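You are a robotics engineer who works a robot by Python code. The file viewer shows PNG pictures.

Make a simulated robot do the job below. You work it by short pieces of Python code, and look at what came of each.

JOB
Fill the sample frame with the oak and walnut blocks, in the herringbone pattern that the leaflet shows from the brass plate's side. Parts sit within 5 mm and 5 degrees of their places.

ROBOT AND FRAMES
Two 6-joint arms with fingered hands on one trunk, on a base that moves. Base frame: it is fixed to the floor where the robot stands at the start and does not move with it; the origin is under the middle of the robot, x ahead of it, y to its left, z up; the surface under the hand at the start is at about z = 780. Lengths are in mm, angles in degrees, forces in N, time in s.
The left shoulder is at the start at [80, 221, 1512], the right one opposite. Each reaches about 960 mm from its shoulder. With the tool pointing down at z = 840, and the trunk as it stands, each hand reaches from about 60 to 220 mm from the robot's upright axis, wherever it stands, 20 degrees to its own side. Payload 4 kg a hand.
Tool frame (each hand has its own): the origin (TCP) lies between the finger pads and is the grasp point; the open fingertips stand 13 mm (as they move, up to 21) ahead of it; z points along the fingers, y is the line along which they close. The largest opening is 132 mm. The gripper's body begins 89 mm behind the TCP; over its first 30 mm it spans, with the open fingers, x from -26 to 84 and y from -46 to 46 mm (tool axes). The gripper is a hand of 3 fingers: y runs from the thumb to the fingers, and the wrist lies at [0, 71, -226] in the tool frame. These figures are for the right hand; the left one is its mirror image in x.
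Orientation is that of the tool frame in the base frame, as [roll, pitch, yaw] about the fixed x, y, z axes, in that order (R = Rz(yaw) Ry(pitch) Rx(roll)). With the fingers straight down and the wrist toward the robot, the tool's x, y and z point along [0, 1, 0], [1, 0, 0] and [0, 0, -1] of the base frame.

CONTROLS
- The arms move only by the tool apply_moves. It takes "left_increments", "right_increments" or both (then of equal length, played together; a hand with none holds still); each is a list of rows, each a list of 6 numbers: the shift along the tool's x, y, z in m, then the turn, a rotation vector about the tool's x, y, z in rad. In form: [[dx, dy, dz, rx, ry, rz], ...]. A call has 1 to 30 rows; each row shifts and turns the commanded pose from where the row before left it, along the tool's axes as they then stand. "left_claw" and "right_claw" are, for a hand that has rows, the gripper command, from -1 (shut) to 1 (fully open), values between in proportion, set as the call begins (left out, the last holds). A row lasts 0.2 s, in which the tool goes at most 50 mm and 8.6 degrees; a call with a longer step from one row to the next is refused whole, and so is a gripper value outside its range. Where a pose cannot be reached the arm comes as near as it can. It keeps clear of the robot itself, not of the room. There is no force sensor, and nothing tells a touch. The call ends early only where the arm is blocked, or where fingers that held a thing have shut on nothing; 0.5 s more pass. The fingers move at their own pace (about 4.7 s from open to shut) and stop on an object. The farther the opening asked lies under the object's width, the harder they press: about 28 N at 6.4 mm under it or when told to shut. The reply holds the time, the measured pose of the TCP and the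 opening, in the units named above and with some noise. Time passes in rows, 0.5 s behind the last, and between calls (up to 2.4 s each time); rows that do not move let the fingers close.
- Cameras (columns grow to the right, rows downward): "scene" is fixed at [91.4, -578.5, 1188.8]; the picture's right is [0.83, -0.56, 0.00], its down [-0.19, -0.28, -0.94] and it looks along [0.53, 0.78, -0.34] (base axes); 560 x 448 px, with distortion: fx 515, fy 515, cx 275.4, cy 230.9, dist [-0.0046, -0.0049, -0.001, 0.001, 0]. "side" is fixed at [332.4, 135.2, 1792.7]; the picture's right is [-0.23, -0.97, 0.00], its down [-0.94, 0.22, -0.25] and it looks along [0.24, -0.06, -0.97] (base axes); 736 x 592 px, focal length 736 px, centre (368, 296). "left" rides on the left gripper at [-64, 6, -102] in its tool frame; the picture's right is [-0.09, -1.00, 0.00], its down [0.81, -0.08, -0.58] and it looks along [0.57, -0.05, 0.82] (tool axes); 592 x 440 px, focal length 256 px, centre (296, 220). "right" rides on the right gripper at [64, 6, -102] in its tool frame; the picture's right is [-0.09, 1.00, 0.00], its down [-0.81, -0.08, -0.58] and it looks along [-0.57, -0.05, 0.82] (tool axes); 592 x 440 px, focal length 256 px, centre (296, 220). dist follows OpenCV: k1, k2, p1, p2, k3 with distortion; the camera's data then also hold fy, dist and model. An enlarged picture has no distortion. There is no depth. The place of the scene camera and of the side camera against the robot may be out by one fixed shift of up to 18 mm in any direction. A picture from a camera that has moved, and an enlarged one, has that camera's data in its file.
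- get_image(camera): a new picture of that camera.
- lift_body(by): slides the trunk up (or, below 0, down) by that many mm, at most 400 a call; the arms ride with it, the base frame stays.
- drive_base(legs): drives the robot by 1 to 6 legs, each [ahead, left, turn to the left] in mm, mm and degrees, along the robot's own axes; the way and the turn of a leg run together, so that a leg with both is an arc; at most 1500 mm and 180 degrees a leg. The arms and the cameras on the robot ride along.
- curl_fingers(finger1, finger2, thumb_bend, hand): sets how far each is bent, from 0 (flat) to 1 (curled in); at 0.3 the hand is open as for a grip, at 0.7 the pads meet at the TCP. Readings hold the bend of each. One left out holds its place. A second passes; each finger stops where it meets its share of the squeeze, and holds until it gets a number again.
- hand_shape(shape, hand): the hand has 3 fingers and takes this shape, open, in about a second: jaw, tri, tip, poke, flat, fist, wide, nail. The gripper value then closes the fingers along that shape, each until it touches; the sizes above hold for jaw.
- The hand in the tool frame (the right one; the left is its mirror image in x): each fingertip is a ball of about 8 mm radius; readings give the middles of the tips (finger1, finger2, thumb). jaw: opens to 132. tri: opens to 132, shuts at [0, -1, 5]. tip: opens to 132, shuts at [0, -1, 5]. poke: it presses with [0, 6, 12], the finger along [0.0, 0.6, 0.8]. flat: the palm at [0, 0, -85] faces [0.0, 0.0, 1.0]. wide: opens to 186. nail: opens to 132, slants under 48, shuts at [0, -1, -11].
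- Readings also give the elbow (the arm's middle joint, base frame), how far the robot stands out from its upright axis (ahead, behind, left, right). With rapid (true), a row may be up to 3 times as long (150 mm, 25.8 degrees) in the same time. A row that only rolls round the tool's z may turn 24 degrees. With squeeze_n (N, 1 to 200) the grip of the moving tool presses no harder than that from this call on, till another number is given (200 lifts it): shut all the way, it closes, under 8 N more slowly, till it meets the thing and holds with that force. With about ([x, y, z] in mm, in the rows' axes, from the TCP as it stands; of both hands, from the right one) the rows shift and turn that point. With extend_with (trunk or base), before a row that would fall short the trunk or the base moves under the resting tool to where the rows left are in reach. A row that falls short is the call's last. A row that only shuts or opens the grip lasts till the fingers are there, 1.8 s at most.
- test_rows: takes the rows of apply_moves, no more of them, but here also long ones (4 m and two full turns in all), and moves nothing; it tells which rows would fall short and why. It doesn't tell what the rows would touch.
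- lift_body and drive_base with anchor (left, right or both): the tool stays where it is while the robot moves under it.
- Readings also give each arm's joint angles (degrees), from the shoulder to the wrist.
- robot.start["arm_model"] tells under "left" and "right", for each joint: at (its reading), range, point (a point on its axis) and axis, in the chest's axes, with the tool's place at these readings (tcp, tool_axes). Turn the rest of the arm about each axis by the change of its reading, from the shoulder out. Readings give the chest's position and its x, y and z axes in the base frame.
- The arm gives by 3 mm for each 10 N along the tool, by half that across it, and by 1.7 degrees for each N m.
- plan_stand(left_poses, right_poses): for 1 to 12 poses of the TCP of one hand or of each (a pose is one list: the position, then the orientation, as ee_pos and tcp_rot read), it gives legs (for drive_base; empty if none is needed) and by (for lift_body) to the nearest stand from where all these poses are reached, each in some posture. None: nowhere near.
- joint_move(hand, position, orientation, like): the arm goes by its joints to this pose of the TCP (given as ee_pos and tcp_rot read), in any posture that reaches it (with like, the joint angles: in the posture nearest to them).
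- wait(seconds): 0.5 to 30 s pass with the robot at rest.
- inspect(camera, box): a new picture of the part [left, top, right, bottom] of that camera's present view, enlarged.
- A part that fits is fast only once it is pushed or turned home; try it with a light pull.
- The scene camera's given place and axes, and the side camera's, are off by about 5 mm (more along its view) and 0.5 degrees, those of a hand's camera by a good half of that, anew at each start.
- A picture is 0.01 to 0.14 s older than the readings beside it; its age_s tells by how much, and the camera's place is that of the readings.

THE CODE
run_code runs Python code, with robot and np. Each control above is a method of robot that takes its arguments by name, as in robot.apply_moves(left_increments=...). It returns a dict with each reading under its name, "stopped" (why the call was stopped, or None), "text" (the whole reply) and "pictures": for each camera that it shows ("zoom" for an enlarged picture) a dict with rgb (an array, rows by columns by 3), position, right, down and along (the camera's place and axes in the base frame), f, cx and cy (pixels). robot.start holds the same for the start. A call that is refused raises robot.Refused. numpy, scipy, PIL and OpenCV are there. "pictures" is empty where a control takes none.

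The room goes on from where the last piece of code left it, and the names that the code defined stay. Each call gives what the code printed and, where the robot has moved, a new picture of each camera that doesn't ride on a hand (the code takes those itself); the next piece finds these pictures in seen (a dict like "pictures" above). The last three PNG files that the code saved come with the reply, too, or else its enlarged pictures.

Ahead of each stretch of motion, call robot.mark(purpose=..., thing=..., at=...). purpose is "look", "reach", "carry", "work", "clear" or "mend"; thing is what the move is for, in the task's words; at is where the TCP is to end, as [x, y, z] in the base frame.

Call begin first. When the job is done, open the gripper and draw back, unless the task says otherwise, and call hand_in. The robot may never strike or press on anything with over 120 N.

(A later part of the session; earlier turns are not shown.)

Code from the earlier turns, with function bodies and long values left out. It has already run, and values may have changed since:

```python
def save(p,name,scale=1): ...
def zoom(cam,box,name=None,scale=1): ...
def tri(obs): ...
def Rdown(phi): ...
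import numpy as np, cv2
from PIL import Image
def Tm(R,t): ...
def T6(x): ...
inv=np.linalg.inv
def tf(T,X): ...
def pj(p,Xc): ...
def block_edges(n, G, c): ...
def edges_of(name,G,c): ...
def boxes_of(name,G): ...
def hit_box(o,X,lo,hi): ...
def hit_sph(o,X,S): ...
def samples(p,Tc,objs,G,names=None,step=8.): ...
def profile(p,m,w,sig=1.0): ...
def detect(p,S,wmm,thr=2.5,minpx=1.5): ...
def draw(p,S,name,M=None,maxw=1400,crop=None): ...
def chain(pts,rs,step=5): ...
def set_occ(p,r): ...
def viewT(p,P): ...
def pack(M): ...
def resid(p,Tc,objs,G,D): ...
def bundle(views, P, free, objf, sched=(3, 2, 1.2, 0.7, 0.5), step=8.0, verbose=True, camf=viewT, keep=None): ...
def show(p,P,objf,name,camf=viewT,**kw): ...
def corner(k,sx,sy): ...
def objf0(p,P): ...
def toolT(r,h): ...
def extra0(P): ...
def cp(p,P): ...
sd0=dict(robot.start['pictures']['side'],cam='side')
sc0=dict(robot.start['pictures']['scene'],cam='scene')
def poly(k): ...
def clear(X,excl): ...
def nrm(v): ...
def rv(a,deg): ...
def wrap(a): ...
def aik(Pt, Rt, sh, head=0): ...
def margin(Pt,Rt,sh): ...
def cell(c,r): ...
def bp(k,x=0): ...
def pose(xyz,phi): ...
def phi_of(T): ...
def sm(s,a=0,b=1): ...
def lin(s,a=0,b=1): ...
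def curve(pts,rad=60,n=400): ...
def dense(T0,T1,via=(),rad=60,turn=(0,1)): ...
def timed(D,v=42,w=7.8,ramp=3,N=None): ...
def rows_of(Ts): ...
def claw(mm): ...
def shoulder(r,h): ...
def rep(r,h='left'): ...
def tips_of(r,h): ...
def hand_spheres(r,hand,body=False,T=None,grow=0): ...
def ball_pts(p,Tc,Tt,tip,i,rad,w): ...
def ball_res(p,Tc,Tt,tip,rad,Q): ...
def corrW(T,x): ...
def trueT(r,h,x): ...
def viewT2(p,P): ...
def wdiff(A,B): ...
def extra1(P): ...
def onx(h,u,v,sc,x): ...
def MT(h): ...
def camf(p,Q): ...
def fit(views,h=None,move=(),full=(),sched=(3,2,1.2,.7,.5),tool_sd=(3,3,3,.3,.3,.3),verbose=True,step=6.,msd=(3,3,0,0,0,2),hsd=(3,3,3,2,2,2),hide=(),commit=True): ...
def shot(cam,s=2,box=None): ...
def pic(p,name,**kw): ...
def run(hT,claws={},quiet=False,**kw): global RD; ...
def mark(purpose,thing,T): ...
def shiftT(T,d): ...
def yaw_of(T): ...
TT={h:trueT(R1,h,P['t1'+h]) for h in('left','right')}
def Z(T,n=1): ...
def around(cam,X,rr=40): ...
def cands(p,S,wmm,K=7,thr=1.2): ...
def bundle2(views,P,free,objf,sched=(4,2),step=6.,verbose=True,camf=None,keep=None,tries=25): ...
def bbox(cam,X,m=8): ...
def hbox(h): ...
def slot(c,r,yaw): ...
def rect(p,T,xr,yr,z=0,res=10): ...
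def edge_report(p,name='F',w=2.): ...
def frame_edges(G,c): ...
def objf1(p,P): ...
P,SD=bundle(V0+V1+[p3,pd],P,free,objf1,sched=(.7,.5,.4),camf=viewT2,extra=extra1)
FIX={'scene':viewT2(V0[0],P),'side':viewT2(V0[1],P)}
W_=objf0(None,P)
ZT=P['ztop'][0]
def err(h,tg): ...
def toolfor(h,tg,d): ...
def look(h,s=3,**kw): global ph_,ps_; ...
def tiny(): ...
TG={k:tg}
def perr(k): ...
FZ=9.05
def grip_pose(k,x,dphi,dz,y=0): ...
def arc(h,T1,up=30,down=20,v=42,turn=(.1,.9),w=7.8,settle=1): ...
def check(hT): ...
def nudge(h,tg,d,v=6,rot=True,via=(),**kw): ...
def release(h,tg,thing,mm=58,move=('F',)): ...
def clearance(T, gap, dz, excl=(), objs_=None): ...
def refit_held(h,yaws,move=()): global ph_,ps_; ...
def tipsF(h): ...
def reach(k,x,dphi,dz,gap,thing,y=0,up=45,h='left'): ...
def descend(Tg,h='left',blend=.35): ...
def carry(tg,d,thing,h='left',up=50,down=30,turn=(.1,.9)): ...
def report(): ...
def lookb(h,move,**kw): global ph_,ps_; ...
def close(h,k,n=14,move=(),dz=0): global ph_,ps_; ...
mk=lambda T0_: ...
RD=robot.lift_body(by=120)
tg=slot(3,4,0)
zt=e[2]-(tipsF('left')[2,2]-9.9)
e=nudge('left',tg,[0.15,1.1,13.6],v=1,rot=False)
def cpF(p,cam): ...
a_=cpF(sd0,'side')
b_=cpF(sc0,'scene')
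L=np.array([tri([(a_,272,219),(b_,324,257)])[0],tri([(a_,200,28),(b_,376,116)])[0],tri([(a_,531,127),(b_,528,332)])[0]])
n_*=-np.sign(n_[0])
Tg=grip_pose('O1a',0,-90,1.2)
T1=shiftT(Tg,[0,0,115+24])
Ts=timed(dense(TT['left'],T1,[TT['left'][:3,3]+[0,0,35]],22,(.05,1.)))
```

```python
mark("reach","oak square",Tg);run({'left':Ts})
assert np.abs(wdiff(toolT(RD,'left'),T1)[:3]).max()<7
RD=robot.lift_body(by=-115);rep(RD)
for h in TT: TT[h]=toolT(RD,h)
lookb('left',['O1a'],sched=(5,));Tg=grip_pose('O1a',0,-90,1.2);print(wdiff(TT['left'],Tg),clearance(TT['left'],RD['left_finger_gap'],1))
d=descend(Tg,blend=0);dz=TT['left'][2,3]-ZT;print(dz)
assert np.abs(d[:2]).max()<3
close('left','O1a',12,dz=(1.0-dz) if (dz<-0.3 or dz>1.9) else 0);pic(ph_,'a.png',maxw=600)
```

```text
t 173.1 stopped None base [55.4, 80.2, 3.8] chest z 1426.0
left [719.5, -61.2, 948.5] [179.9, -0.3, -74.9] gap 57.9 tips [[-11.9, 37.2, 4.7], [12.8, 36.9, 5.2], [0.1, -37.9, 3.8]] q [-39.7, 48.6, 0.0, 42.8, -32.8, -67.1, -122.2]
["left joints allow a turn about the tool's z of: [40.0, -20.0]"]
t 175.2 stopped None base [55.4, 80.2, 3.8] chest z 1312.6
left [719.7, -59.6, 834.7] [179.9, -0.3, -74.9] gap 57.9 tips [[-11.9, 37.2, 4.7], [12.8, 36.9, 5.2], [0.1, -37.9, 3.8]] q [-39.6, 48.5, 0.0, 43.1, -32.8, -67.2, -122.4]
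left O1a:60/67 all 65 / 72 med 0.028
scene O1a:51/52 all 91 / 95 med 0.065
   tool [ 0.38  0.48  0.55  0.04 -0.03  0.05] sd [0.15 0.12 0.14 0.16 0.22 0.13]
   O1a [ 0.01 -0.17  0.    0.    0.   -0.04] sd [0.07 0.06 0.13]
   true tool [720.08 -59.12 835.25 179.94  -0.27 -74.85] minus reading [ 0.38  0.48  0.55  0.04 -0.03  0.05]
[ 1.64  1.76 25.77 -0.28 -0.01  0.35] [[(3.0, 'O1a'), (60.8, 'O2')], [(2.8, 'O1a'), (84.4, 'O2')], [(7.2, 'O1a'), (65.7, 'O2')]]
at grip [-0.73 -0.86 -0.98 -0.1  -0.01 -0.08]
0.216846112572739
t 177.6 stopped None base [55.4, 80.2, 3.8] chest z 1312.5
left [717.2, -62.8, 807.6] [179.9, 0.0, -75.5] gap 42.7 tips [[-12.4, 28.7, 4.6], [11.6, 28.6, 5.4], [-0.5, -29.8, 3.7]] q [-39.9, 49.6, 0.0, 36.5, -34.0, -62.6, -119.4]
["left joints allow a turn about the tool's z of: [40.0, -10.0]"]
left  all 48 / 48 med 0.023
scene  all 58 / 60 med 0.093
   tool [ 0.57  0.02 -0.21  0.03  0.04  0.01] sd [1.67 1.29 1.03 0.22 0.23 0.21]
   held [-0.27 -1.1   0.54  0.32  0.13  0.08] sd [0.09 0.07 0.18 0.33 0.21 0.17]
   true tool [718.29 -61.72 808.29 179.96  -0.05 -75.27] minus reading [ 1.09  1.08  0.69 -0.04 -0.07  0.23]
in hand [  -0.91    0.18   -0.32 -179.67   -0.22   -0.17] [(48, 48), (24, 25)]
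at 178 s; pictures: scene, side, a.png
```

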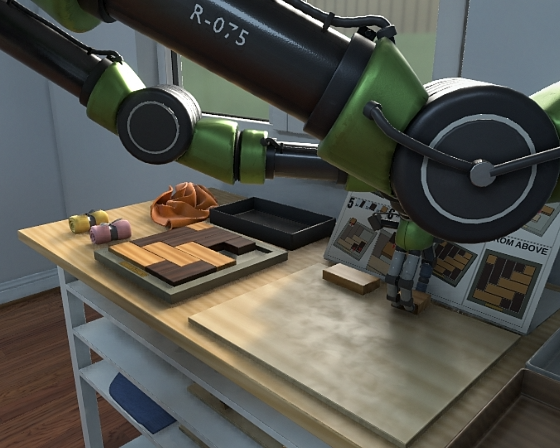

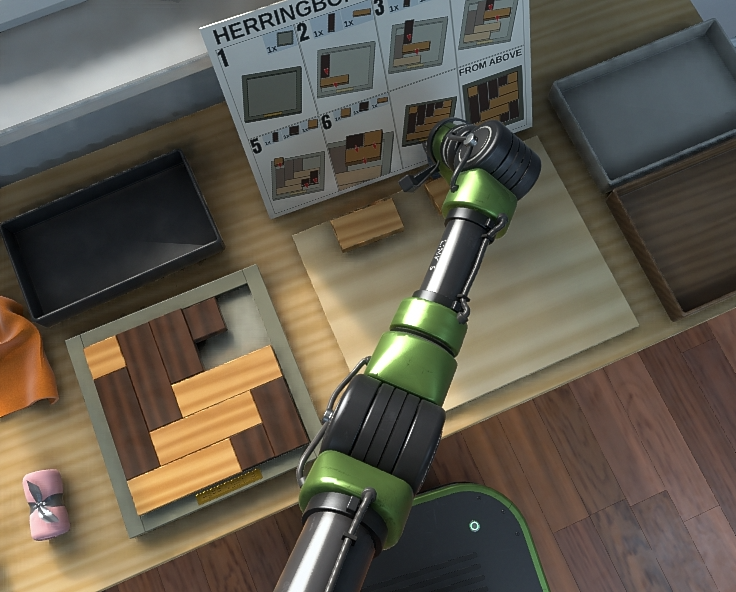

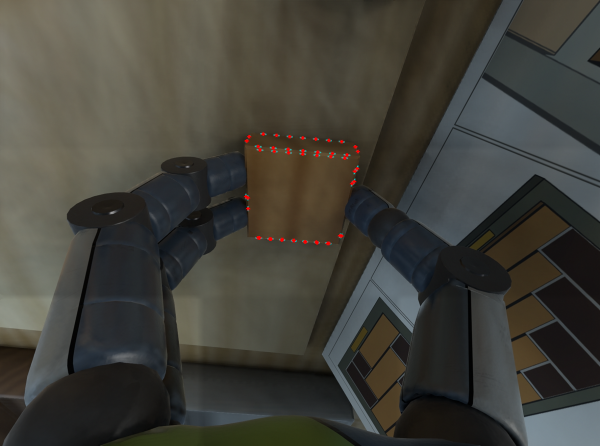

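```python
tg=slot(4,4,-90);e=carry(tg,[-1,-3,22],"oak square",up=50,down=22)
e=nudge('left',tg,[-1.8,-0.6,12.0],v=5);print(tipsF('left'))
zt=round(e[2]-(tipsF('left')[2,2]+FZ-9.9),1)
e=nudge('left',tg,[-1.0,0.3,8.0],v=2,via=[toolfor('left',tg,[-1.4,0.3,10.8])[:3,3]],move=['F','W1b']);print(tipsF('left'),zt);pic(ph_,'a.png',maxw=700)
```

```text
(array([  -6.73,   10.54,    0.  ,  103.76,  -10.62,  -76.21, -164.43]), np.float64(502.89058845602415))
t 181.4 stopped None base [55.4, 80.2, 3.8] chest z 1311.1
left [619.3, 263.6, 831.7] [179.8, 0.0, -80.0] gap 42.6 tips [[-12.4, 28.7, 4.6], [11.6, 28.6, 5.4], [-0.5, -29.8, 3.7]] q [-11.0, 10.0, 0.0, 105.1, -11.2, -76.6, -163.8]
["left joints allow a turn about the tool's z of: [0.0, -80.0]"]
left F:13/13 all 265 / 286 med 0.036
scene F:104/112 all 664 / 717 med 0.033
   tool [-0.3  -0.14 -0.42  0.03 -0.05  0.19] sd [0.04 0.04 0.05 0.03 0.03 0.01]
   F [ 0.02 -0.07  0.    0.    0.   -0.02] sd [0.04 0.05 0.02]
   held [0.01 0.03 0.04 0.27 0.25 0.06] sd [0.04 0.05 0.07 0.18 0.14 0.11]
   true tool [619.66 263.03 832.37 179.73  -0.2  -80.  ] minus reading [ 0.36 -0.57  0.67 -0.21  0.04  0.  ]
err [-1.3  -3.1  21.62  0.27 -0.33  0.25] in hand [  -0.9     0.15   -0.36 -179.4    -0.48   -0.23]
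t 182.6 aim [-1.8, -0.6, 12.0] err [-1.49  0.15 12.71  0.    0.17 -0.3 ] move err [ 0.18  0.76  0.62 -0.02  0.06 -0.24] slip [-0.03 -0.    0.09 -0.11  0.01 -0.05] F [-0.01  0.05  0.02] q [-10.3, 9.6, 0.0, 104.1, -10.2, -75.4, -164.5]
[[  65.99  -84.16    7.49]
 [  65.9  -108.16    7.69]
 [ 124.4   -96.54    7.91]]
t 183.7 aim [-1.0, 0.3, 8.0] err [-1.11  0.58  8.54  0.07  0.17 -0.28] move err [-0.12  0.2   0.42 -0.02  0.18 -0.3 ] slip [-0.06 -0.04  0.12  0.01  0.06  0.02] F [-0.01 -0.06 -0.02] q [-10.2, 9.4, 0.0, 103.6, -10.1, -74.7, -164.5]
[[  66.45  -83.72    3.2 ]
 [  66.37 -107.72    3.4 ]
 [ 124.87  -96.07    3.61]] 5.6
at 184 s; pictures: scene, side, a.png
```

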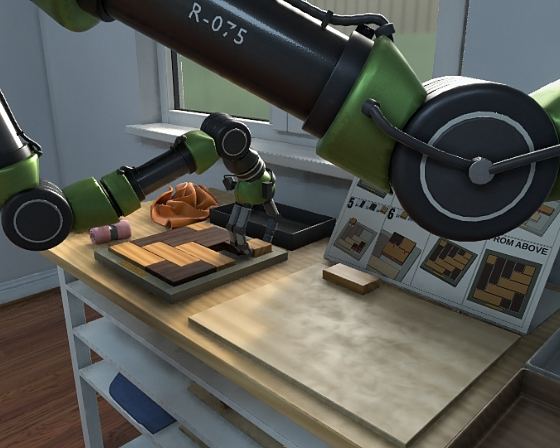

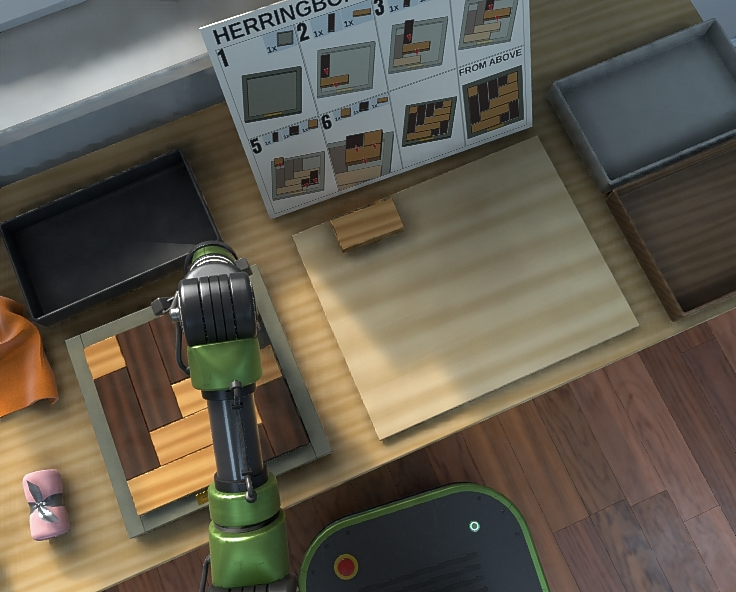

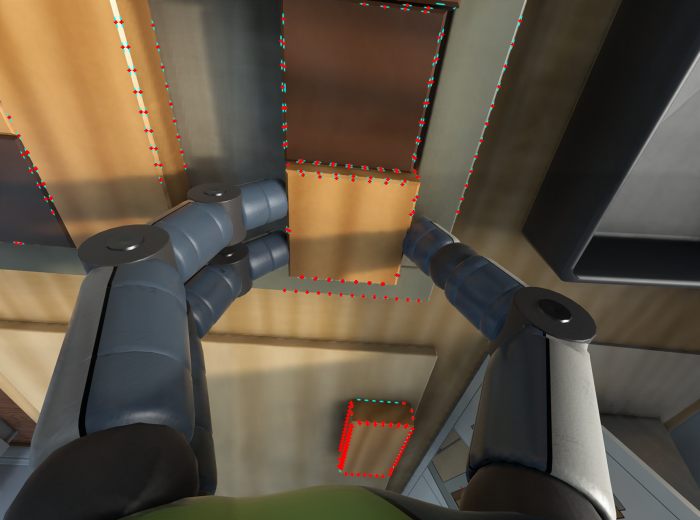

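```python
e=nudge('left',tg,[0.25,0.35,5.8],v=2.5,rot=False)
release('left',tg,"oak square",mm=62,move=('F','W1b'));report();print(tipsF('left'));tiny()
```

```text
t 184.6 aim [0.25, 0.35, 5.8] err [ 0.45 -0.93  6.17  0.23  0.17 -0.2 ] move err [ 0.45 -1.23  0.36  0.04  0.    0.02] slip [-0.01 -0.04  0.01 -0.01  0.12  0.06] F [ 0.01  0.   -0.  ] q [-10.3, 9.6, 0.0, 102.9, -10.3, -74.3, -164.2]
left F:27/27 W1b:40/40 O1a:55/57 all 249 / 268 med 0.026
scene F:108/113 W1b:8/10 O1a:27/27 all 641 / 684 med 0.035
   tool [ 0.2  -0.2  -0.48 -0.03 -0.02 -0.01] sd [0.04 0.08 0.05 0.03 0.04 0.01]
   F [-0.02  0.02  0.    0.    0.    0.01] sd [0.04 0.05 0.02]
   W1b [-0.01 -0.01  0.    0.    0.   -0.  ] sd [0.06 0.1  0.07]
   O1a [ 0.13 -0.11  0.15 -0.04  0.11 -0.56] sd [0.05 0.07 0.06 0.13 0.17 0.11]
   true tool [621.28 265.17 816.22 179.35  -0.47 -80.48] minus reading [ 1.38  1.27  0.02 -0.08  0.04  0.12]
placed O1a [ 0.11 -0.13  0.15 -0.02  0.11 -0.56] gap 63.4 t 186.2
    O3a [-0.48  0.43 -0.01 -0.05  0.03  0.01]
    W3a [-0.38  0.63  0.    0.02 -0.04 -0.16]
    W3b [-0.05  0.41  0.08  0.   -0.04 -0.2 ]
    O3b [-0.25  0.75  0.05  0.02 -0.03  0.31]
    W2a [ 0.75  0.9   0.05 -0.03 -0.   -0.07]
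    O3c [-0.39  0.82  0.06 -0.05  0.02 -0.05]
    W1a [ 0.5   0.64  0.03 -0.02 -0.    0.42]
    W2b [-0.23  1.06  0.08 -0.01  0.   -0.17]
    O1b [-0.62  0.52  0.15 -0.13 -0.31  0.37]
    W1b [-2.57  0.29 -0.01  0.22  0.03 -0.31]
    O1a [ 0.11 -0.13  0.15 -0.02  0.11 -0.56]
[[  58.6   -86.02    0.45]
 [  57.32 -109.51    0.65]
 [ 138.31  -98.44    0.63]]
at 186 s; pictures: scene, side, a.png
```

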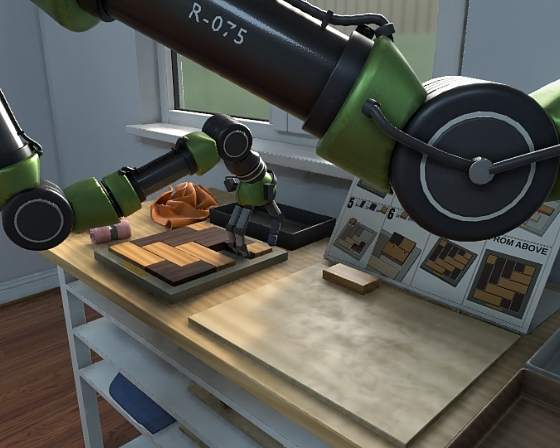

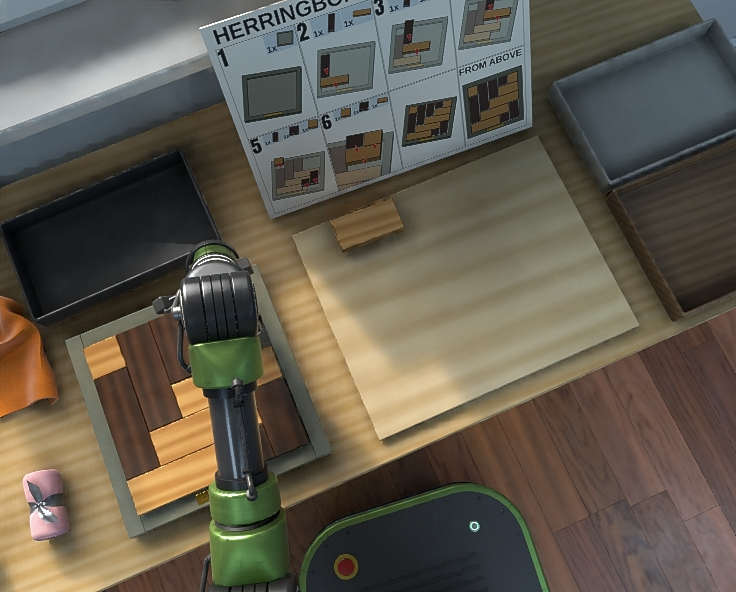

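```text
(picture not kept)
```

```python
FR=W_['F'][:3,:3];fy=8+RD['left_finger_gap']/2
Rp=rv(FR[:,1],-3.0)@Rdown(190.4)
def by_fingers(x,y,z): return Tm(Rp,tf(W_['F'],[x,y,FZ+z])-Rp@[0,fy,5])
Tv=by_fingers(56.5,-55,-2.8);T1=by_fingers(65.0,-55,-2.8);print(tf(inv(W_['F'])@T1,[0,-fy-1,4])-[0,0,FZ],aik(T1[:3,3],Rp,shoulder(RD,'left')))
Ts=timed(dense(TT['left'],Tv),v=14,ramp=1.5)+timed(dense(Tv,T1),v=3,ramp=1.5)[1:]
assert check({'left':Ts});mark("work","walnut square",T1);run({'left':Ts},quiet=True)
W_['W1b']=shiftT(W_['W1b'],FR@[2.8,0,0])
look('left',move=['F','W1b','O1a'],msd=(1.5,1,0,0,0,.6));report();print(tipsF('left'));pic(ph_,'a.png',maxw=700)
```

```text
[145.24 -54.39   2.41] (array([  -1.33,    7.69,    0.  ,  103.93,   -8.49,  -69.64, -168.38]), np.float64(502.11274154646946))
left F:41/41 W1b:47/49 O1a:49/49 all 281 / 315 med 0.038
scene F:110/114 W1b:11/14 O1a:45/48 all 634 / 684 med 0.036
   tool [-1.03  0.76 -0.04 -0.14  0.21  0.34] sd [0.04 0.03 0.05 0.03 0.05 0.01]
   F [-0.02  0.05  0.    0.    0.    0.01] sd [0.04 0.05 0.02]
   W1b [-0.12  0.28  0.    0.    0.    1.08] sd [0.05 0.05 0.14]
   O1a [-0.09  0.2   0.    0.    0.    0.  ] sd [0.04 0.05 0.12]
   true tool [ 620.15  309.96  815.34 -177.23   -0.13  -79.26] minus reading [ 0.75  0.96  0.14 -0.01 -0.08 -0.06]
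    O3a [-0.48  0.43 -0.01 -0.05  0.03  0.01]
    W3a [-0.38  0.63  0.    0.02 -0.04 -0.16]
    W3b [-0.05  0.41  0.08  0.   -0.04 -0.2 ]
    O3b [-0.25  0.75  0.05  0.02 -0.03  0.31]
    W2a [ 0.75  0.9   0.05 -0.03 -0.   -0.07]
    O3c [-0.39  0.82  0.06 -0.05  0.02 -0.05]
    W1a [ 0.5   0.64  0.03 -0.02 -0.    0.42]
    W2b [-0.23  1.06  0.08 -0.01  0.   -0.17]
    O1b [-0.62  0.52  0.15 -0.13 -0.31  0.37]
    W1b [ 0.17  0.59 -0.01  0.22  0.03  0.76]
    O1a [ 0.06  0.09  0.15 -0.02  0.11 -0.56]
[[ 65.33 -42.57  -2.64]
 [ 64.65 -66.28  -2.64]
 [143.64 -52.92   2.17]]
at 189 s; pictures: scene, side, a.png
```

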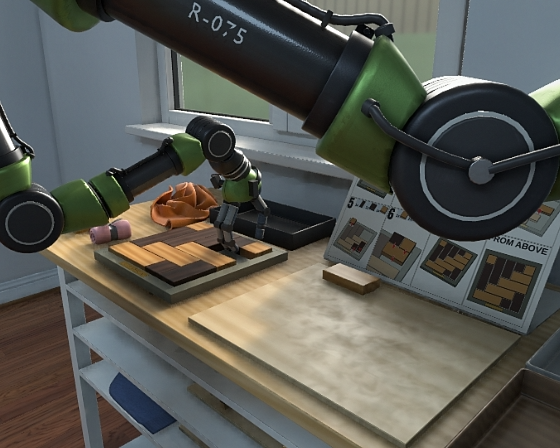

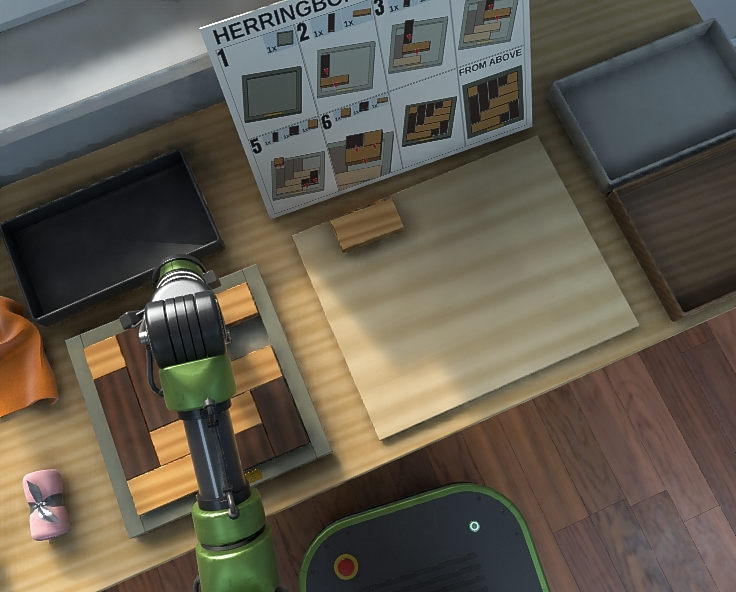

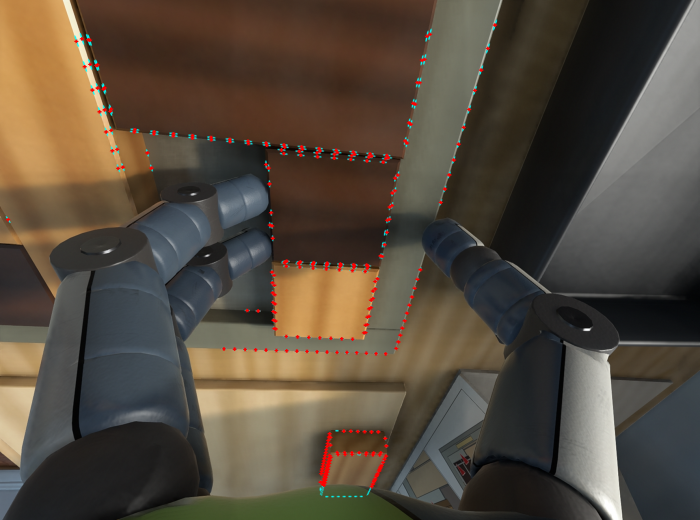

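```python
Tg=grip_pose('O2',0,-90,1.3);Th=shiftT(Tg,[0,0,22]);a=TT['left'][:3,3]
Ts=timed(dense(TT['left'],Th,[a+FR@[-12,-1,38],Th[:3,3]+[0,0,25]],[18,22],(.1,.9)))
assert check({'left':Ts+[Tg]});mark("reach","medium oak block",Tg);run({'left':Ts},{'left':58})
lookb('left',['O2'],sched=(5,));Tg=grip_pose('O2',0,-90,1.3);print(wdiff(TT['left'],Tg),clearance(TT['left'],RD['left_finger_gap'],1))
d=descend(Tg,blend=0);dz=TT['left'][2,3]-ZT;print(dz)
assert np.abs(d[:2]).max()<3
close('left','O2',13,dz=(1.2-dz) if (dz<0.1 or dz>1.9) else 0);pic(ph_,'a.png',maxw=600)
pd=shot('side',5,[60,258,335,540]);ps=shot('scene',5,[90,215,295,310]);fit([pd,ps],None,move=['W1b','O1a','W2a','O3c'],msd=(.4,.4,0,0,0,.4));report()
```

```text
t 191.3 stopped None base [55.4, 80.2, 3.8] chest z 1312.2
left [694.8, 60.9, 833.8] [-179.7, 0.0, -81.8] gap 57.9 tips [[-12.7, 36.6, 5.0], [11.7, 35.8, 6.1], [0.3, -37.9, 3.5]] q [-30.7, 29.8, 0.0, 75.7, -23.2, -72.1, -144.3]
["left joints allow a turn about the tool's z of: [20.0, -100.0]"]
left O2:98/99 all 98 / 99 med 0.019
scene O2:61/76 all 61 / 76 med 0.041
   tool [ 1.04 -0.86  1.97 -0.02 -0.03  0.05] sd [0.13 0.1  0.11 0.13 0.21 0.1 ]
   O2 [-0.03 -0.04  0.    0.    0.    0.03] sd [0.06 0.06 0.09]
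   true tool [ 695.9    61.57  833.56 -179.97   -0.02  -81.81] minus reading [ 1.1   0.67 -0.24 -0.06  0.27 -0.01]
[ 1.07 -0.82 23.97 -0.02 -0.03  0.02] [[(4.0, 'O2'), (170.5, 'O1a')], [(4.0, 'O2'), (194.5, 'O1a')], [(6.1, 'O2'), (191.1, 'O1a')]]
at grip [-0.04  0.45 -0.68 -0.   -0.07  0.01]
0.6189734114198018
t 193.8 stopped None base [55.4, 80.2, 3.8] chest z 1312.2
left [694.8, 62.1, 809.3] [-179.7, -0.1, -81.8] gap 43.6 tips [[-11.5, 29.9, 5.4], [12.2, 29.1, 4.4], [0.2, -29.5, 2.8]] q [-30.6, 29.0, 0.0, 72.9, -23.6, -68.6, -142.8]
["left joints allow a turn about the tool's z of: [20.0, -90.0]"]
left  all 72 / 73 med 0.015
scene  all 40 / 46 med 0.028
   tool [-0.24 -0.7  -0.04 -0.04 -0.06 -0.08] sd [0.8  0.83 0.55 0.15 0.22 0.15]
   held [-0.14 -0.04  1.    0.51 -0.29  0.27] sd [0.04 0.04 0.11 0.24 0.12 0.06]
   true tool [ 694.55   62.14  808.86 -179.88   -0.06  -81.9 ] minus reading [-0.25  0.04 -0.44  0.01  0.18 -0.1 ]
in hand [   0.31    0.07   -0.38 -179.56    0.27   -0.26] [(72, 73), (40, 46)]
side F:128/139 W2a:88/95 O3c:106/123 W1b:57/69 O1a:76/76 all 908 / 1100 med 0.090
scene F:137/138 W2a:53/61 O3c:69/69 W1b:44/46 O1a:50/51 all 755 / 793 med 0.042
   W1b [-0.05  0.    0.    0.    0.    0.19] sd [0.03 0.04 0.1 ]
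   O1a [-0.11 -0.09  0.    0.    0.    0.09] sd [0.03 0.03 0.08]
   W2a [-0.12 -0.07  0.    0.    0.    0.05] sd [0.03 0.02 0.05]
   O3c [-0.14 -0.17  0.    0.    0.   -0.01] sd [0.02 0.03 0.03]
    O3a [-0.48  0.43 -0.01 -0.05  0.03  0.01]
    W3a [-0.38  0.63  0.    0.02 -0.04 -0.16]
    W3b [-0.05  0.41  0.08  0.   -0.04 -0.2 ]
    O3b [-0.25  0.75  0.05  0.02 -0.03  0.31]
    W2a [ 0.61  0.85  0.05 -0.03 -0.   -0.02]
    O3c [-0.55  0.67  0.06 -0.05  0.02 -0.06]
    W1a [ 0.5   0.64  0.03 -0.02 -0.    0.42]
    W2b [-0.23  1.06  0.08 -0.01  0.   -0.17]
    O1b [-0.62  0.52  0.15 -0.13 -0.31  0.37]
    W1b [ 0.12  0.59 -0.01  0.22  0.03  0.95]
    O1a [-0.07  0.02  0.15 -0.02  0.11 -0.47]
at 194 s; pictures: scene, side, a.png
```

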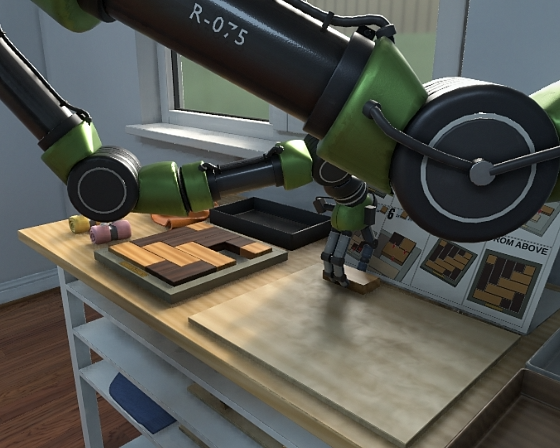

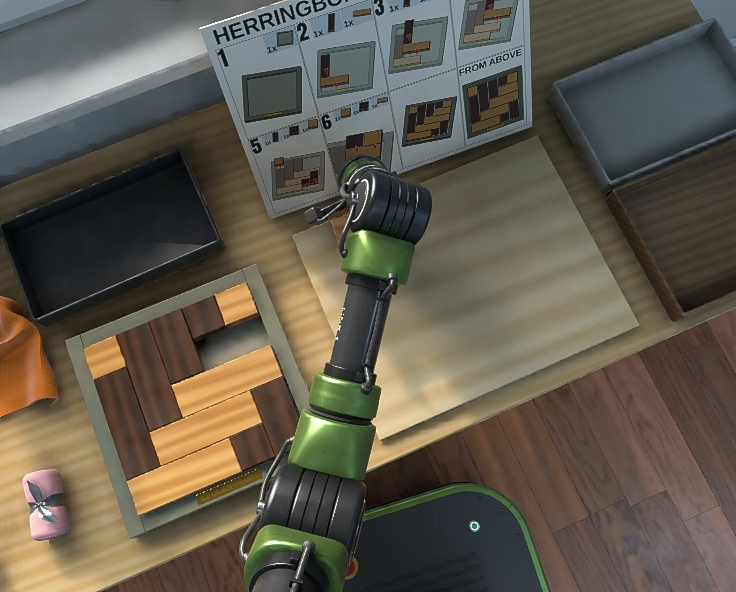

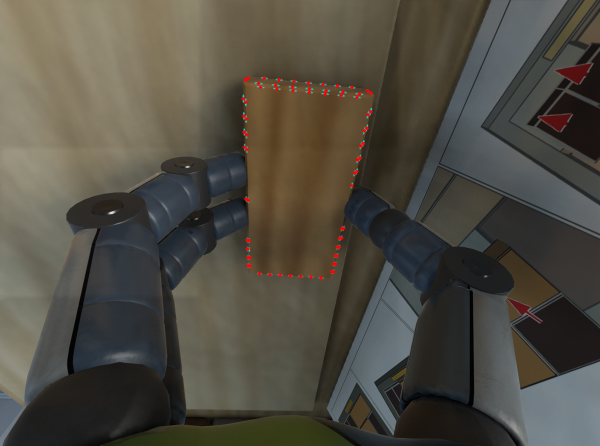

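```python
tg=slot(3.5,3,-90);e=carry(tg,[0,-1.5,26],"medium oak block",up=48,down=20)
e=nudge('left',tg,[-0.4,-0.6,20.0],v=4)
if abs(e[0]+.38)>.6 or abs(e[5])>.4: e=nudge('left',tg,[-0.38,-0.2,18.3],v=2)
print(tipsF('left'));tiny()
```

```text
(array([  -5.35,    3.28,    0.  ,  113.69,   -9.93,  -78.8 , -166.49]), np.float64(456.4125638214842))
t 196.6 stopped None base [55.4, 80.1, 3.8] chest z 1311.9
left [568.2, 282.4, 836.2] [179.8, 0.5, -80.4] gap 43.6 tips [[-11.5, 29.9, 5.4], [12.2, 29.1, 4.4], [-1.2, -30.0, 3.3]] q [-9.2, 2.4, 0.0, 115.0, -10.2, -78.7, -166.7]
["left joints allow a turn about the tool's z of: [0.0, -70.0]"]
left F:22/22 all 289 / 308 med 0.038
scene F:116/117 all 621 / 672 med 0.037
   tool [-1.28  2.1  -0.93  0.22 -0.28 -0.25] sd [0.04 0.03 0.03 0.04 0.03 0.02]
   F [-0.03 -0.04  0.    0.    0.   -0.02] sd [0.04 0.05 0.02]
   held [ 0.02  0.25 -0.07 -0.38  0.28  0.03] sd [0.03 0.03 0.06 0.12 0.08 0.05]
   true tool [567.63 283.42 835.8  179.88   0.44 -80.53] minus reading [-0.57  1.02 -0.4  -0.05 -0.09 -0.13]
err [-0.65  0.77 25.    0.45  0.07 -0.21] in hand [   0.33   -0.18   -0.31 -179.95   -0.01   -0.3 ]
t 197.4 aim [-0.4, -0.6, 20.0] err [-0.6  -0.98 20.95 -0.12  0.14  0.31] move err [-0.14 -0.42  0.91 -0.16  0.09  0.3 ] slip [-0.    0.    0.04 -0.03  0.02  0.01] F [ 0. -0. -0.] q [-9.2, 2.3, 0.0, 114.5, -10.0, -78.0, -165.8]
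[[ 17.35 -61.12  15.65]
 [ 18.16 -84.82  15.71]
 [ 77.26 -71.4   16.5 ]]
at 197 s; pictures: scene, side, a.png
```

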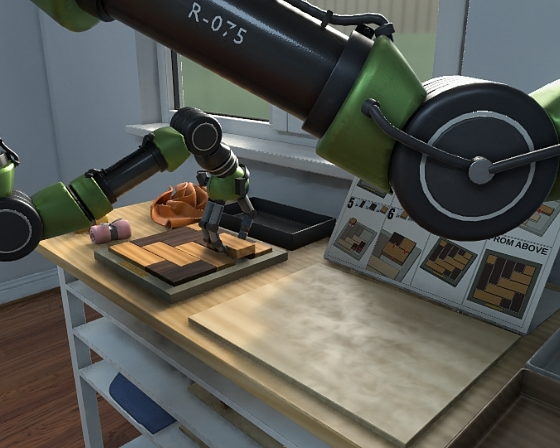

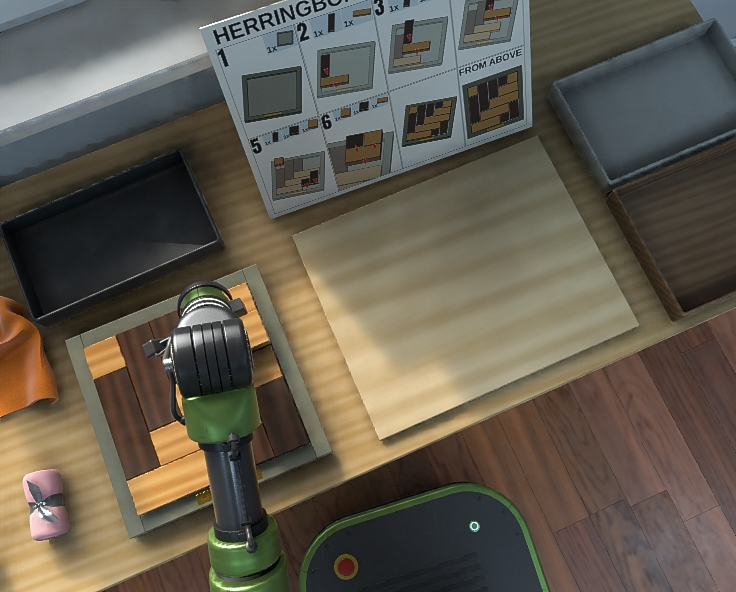

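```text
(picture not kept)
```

```python
e=nudge('left',tg,[-0.38,0.7,15.0],v=2.5,move=['F','W1b','O1a','O3c']);print(tipsF('left'));report();tiny()
```

```text
t 198.5 aim [-0.38, 0.7, 15.0] err [-0.27 -0.27 14.81  0.13 -0.01 -0.1 ] move err [ 0.27 -0.94 -0.17  0.2  -0.03 -0.08] slip [-0.    0.01 -0.02 -0.06 -0.07 -0.01] F [ 0.01  0.01 -0.  ] q [-9.2, 1.9, 0.0, 113.8, -10.1, -76.7, -166.1]
[[ 17.77 -60.18   9.49]
 [ 18.42 -83.89   9.42]
 [ 77.6  -70.87  10.5 ]]
    O3a [-0.48  0.43 -0.01 -0.05  0.03  0.01]
    W3a [-0.38  0.63  0.    0.02 -0.04 -0.16]
    W3b [-0.05  0.41  0.08  0.   -0.04 -0.2 ]
    O3b [-0.25  0.75  0.05  0.02 -0.03  0.31]
    W2a [ 0.61  0.85  0.05 -0.03 -0.   -0.02]
    O3c [-0.42  0.72  0.06 -0.05  0.02 -0.09]
    W1a [ 0.5   0.64  0.03 -0.02 -0.    0.42]
    W2b [-0.23  1.06  0.08 -0.01  0.   -0.17]
    O1b [-0.62  0.52  0.15 -0.13 -0.31  0.37]
    W1b [ 0.24  0.58 -0.01  0.22  0.03  0.95]
    O1a [ 0.01  0.02  0.15 -0.02  0.11 -0.47]
at 199 s; pictures: scene, side, a.png
```

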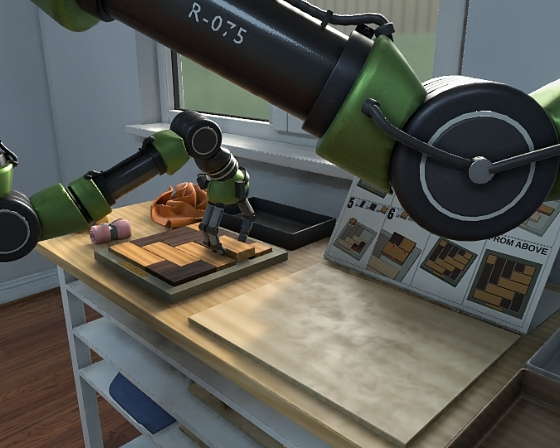

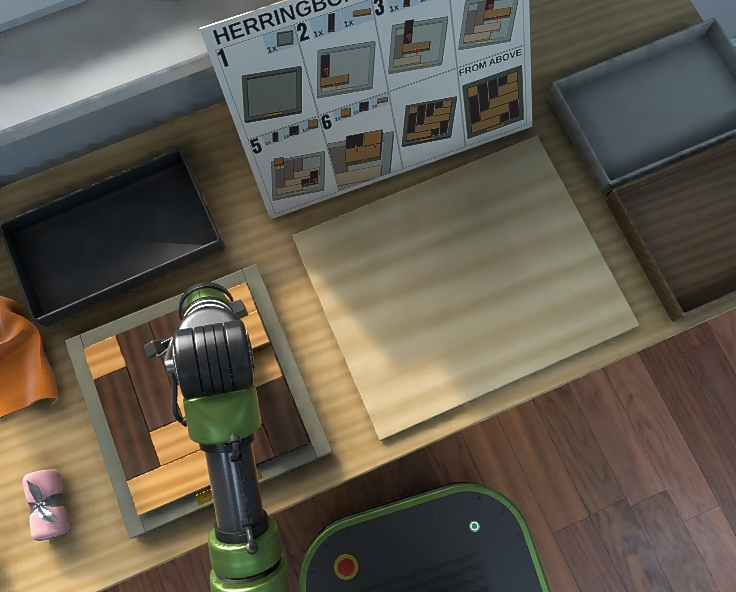

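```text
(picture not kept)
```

```python
e=nudge('left',tg,[-0.3,0.95,15.0],v=1,rot=False)
if e[1]>0.3:
    release('left',tg,"medium oak block",mm=58,move=('F','W1b','O1a','O3c','W2a'));report()
pic(ps_,'a.png',maxw=800)
```

```text
t 199.4 aim [-0.3, 0.95, 15.0] err [-0.26  0.48 14.78  0.16 -0.01 -0.17] move err [ 0.11 -0.46 -0.24  0.01  0.01 -0.08] slip [-0.01  0.01  0.02  0.01  0.02  0.  ] F [0. 0. 0.] q [-9.1, 1.8, 0.0, 113.8, -10.0, -76.7, -166.3]
left F:36/36 W2a:44/44 O3c:58/58 W1b:46/46 O1a:23/23 O2:83/89 all 347 / 354 med 0.040
scene F:115/118 W2a:18/22 O3c:56/56 W1b:23/24 O1a:37/39 O2:39/41 all 633 / 673 med 0.037
   tool [-0.03  0.24 -0.25  0.09 -0.02 -0.06] sd [0.04 0.05 0.03 0.04 0.03 0.02]
   F [-0.    0.03  0.    0.    0.   -0.  ] sd [0.04 0.05 0.02]
   W1b [-0.03 -0.11  0.    0.    0.   -0.02] sd [0.05 0.07 0.07]
   O1a [ 0.24 -0.09  0.    0.    0.    0.07] sd [0.05 0.06 0.07]
   O3c [-0.08  0.02  0.    0.    0.   -0.01] sd [0.03 0.06 0.04]
   W2a [ 0.13 -0.05  0.    0.    0.   -0.05] sd [0.06 0.06 0.05]
   O2 [-0.48  0.32  0.07 -0.06 -0.08  0.6 ] sd [0.04 0.05 0.05 0.06 0.11 0.05]
   true tool [ 568.01  283.42  825.29 -179.94    0.26  -80.55] minus reading [-0.59  0.82  0.49 -0.15  0.01 -0.05]
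placed O2 [-0.42  0.4   0.07 -0.07 -0.07  0.6 ] gap 58.9 t 200.6
    O3a [-0.48  0.43 -0.01 -0.05  0.03  0.01]
    W3a [-0.38  0.63  0.    0.02 -0.04 -0.16]
    W3b [-0.05  0.41  0.08  0.   -0.04 -0.2 ]
    O3b [-0.25  0.75  0.05  0.02 -0.03  0.31]
    W2a [ 0.74  0.78  0.05 -0.03 -0.   -0.07]
    O3c [-0.5   0.76  0.06 -0.05  0.02 -0.1 ]
    W1a [ 0.5   0.64  0.03 -0.02 -0.    0.42]
    W2b [-0.23  1.06  0.08 -0.01  0.   -0.17]
    O1b [-0.62  0.52  0.15 -0.13 -0.31  0.37]
    W1b [ 0.19  0.48 -0.01  0.22  0.03  0.93]
    O1a [ 0.24 -0.11  0.15 -0.02  0.11 -0.39]
    O2 [-0.42  0.4   0.07 -0.07 -0.07  0.6 ]
at 201 s; pictures: scene, side, a.png
```

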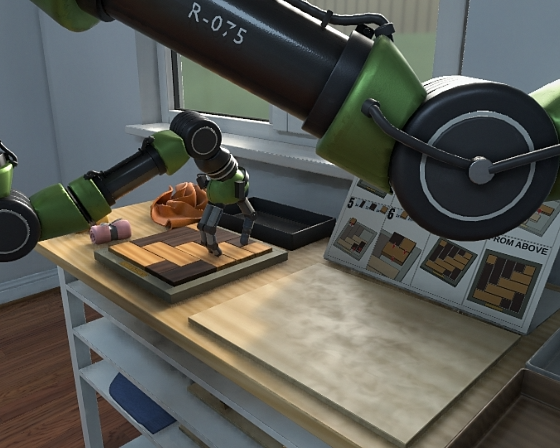

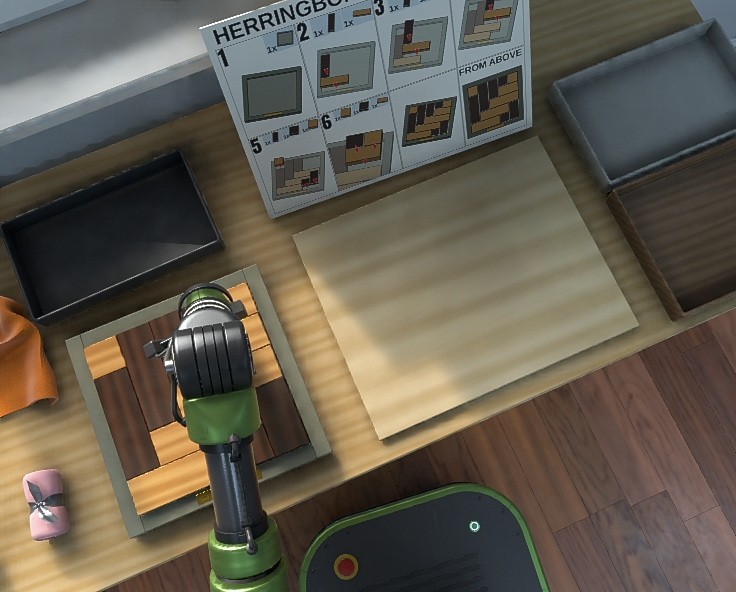

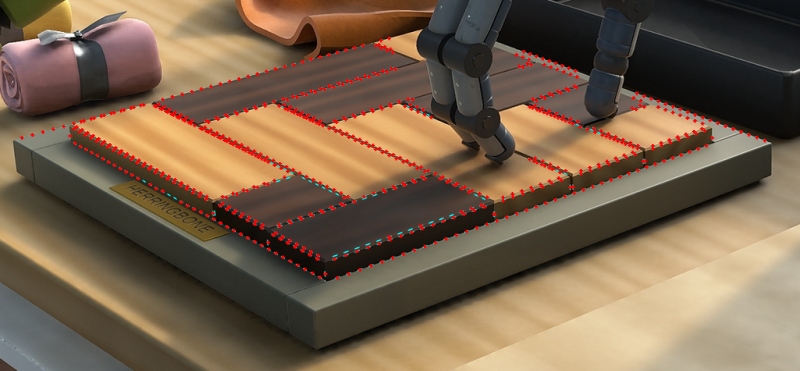

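```python
T1=pose([555,70,950],190);Ts=timed(dense(TT['left'],T1,[TT['left'][:3,3]+[0,0,55]],35))
assert check({'left':Ts});mark("clear","sample frame",T1);run({'left':Ts},{'left':132})
pd=shot('side',5,[60,258,335,540]);ps=shot('scene',5,[90,215,295,310]);fit([pd,ps],None,full=list(TG),move=['F'],msd=(1,1,0,0,0,.4),sched=(1,),verbose=False);report()
print('frame moved',wdiff(W_['F'],T6(P['F'])))
Image.fromarray(np.clip(rect(pd,W_['F'],(-155,155),(-155,155),FZ,2.4),0,255).astype(np.uint8)).save('a.png');save(ps,'b.png')
zoom('side',[450,55,545,145],'c.png',.8);
```

```text
t 203.2 stopped None base [55.4, 80.2, 3.8] chest z 1312.1
left [558.9, 70.3, 950.9] [179.8, 0.1, -80.0] gap 131.8 tips [[-11.9, 73.4, 4.2], [11.4, 74.3, 4.3], [-0.5, -75.0, 4.6]] q [-37.9, 19.9, 0.0, 113.2, -27.1, -100.8, -148.6]
["left joints allow a turn about the tool's z of: [30.0, -30.0]"]
    O3a [-0.81  0.12  0.25  0.04  0.01  0.04]
    W3a [-0.6   0.37  0.13 -0.08 -0.   -0.01]
    W3b [-0.13  0.35  0.16 -0.13 -0.01 -0.02]
    O3b [-0.52  0.65  0.19  0.01 -0.1   0.3 ]
    W2a [ 0.59  0.87  0.09 -0.07 -0.01 -0.01]
    O3c [-0.67  0.69  0.18  0.04 -0.03 -0.02]
    W1a [0.28 0.44 0.25 0.08 0.05 0.21]
    W2b [-0.4   0.87  0.2   0.03  0.04 -0.08]
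    O1b [-0.84  0.45  0.13  0.07  0.    0.53]
    W1b [ 0.04  0.58  0.07  0.11 -0.07  0.88]
    O1a [ 0.24  0.    0.1   0.07 -0.06  0.01]
    O2 [-0.52  0.4   0.13  0.05 -0.09  0.68]
frame moved [ 0.01  0.    0.    0.    0.   -0.01]
at 203 s; pictures: scene, side, a.png, b.png, c.png
```

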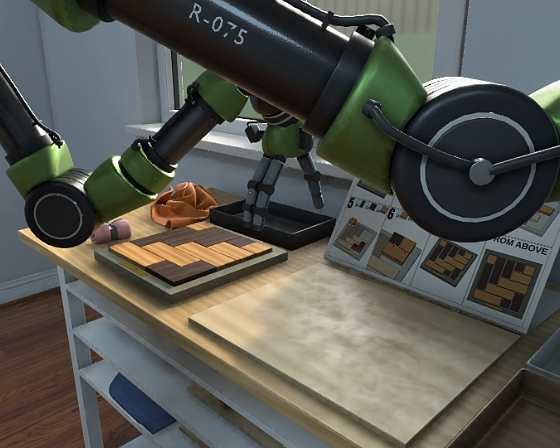

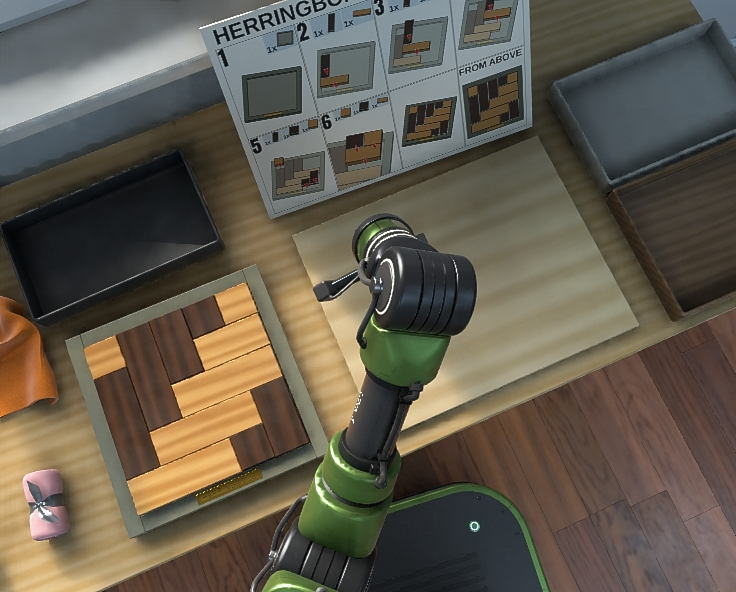

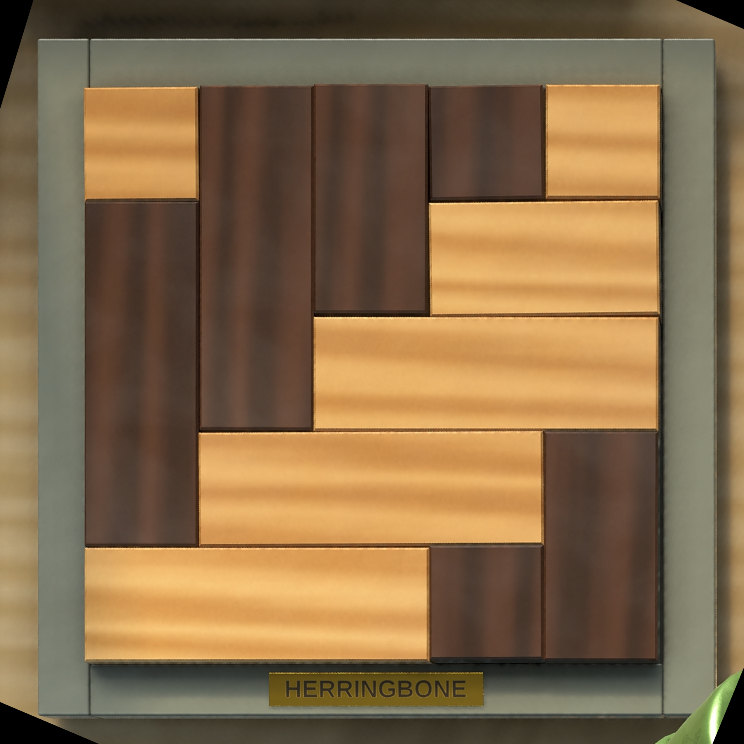

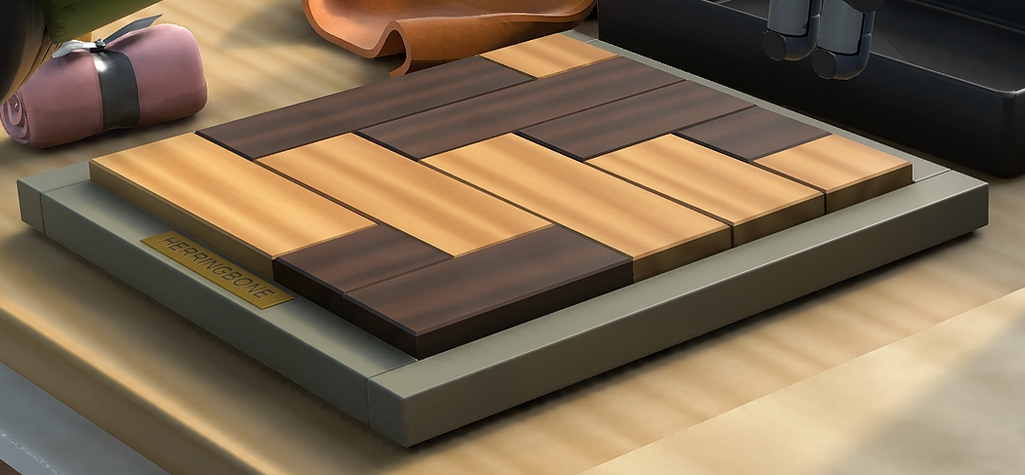

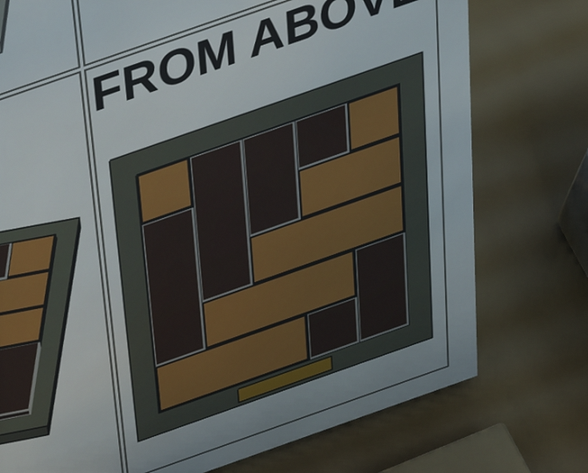

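Request:
hand_in()

```text
Handed in.
```

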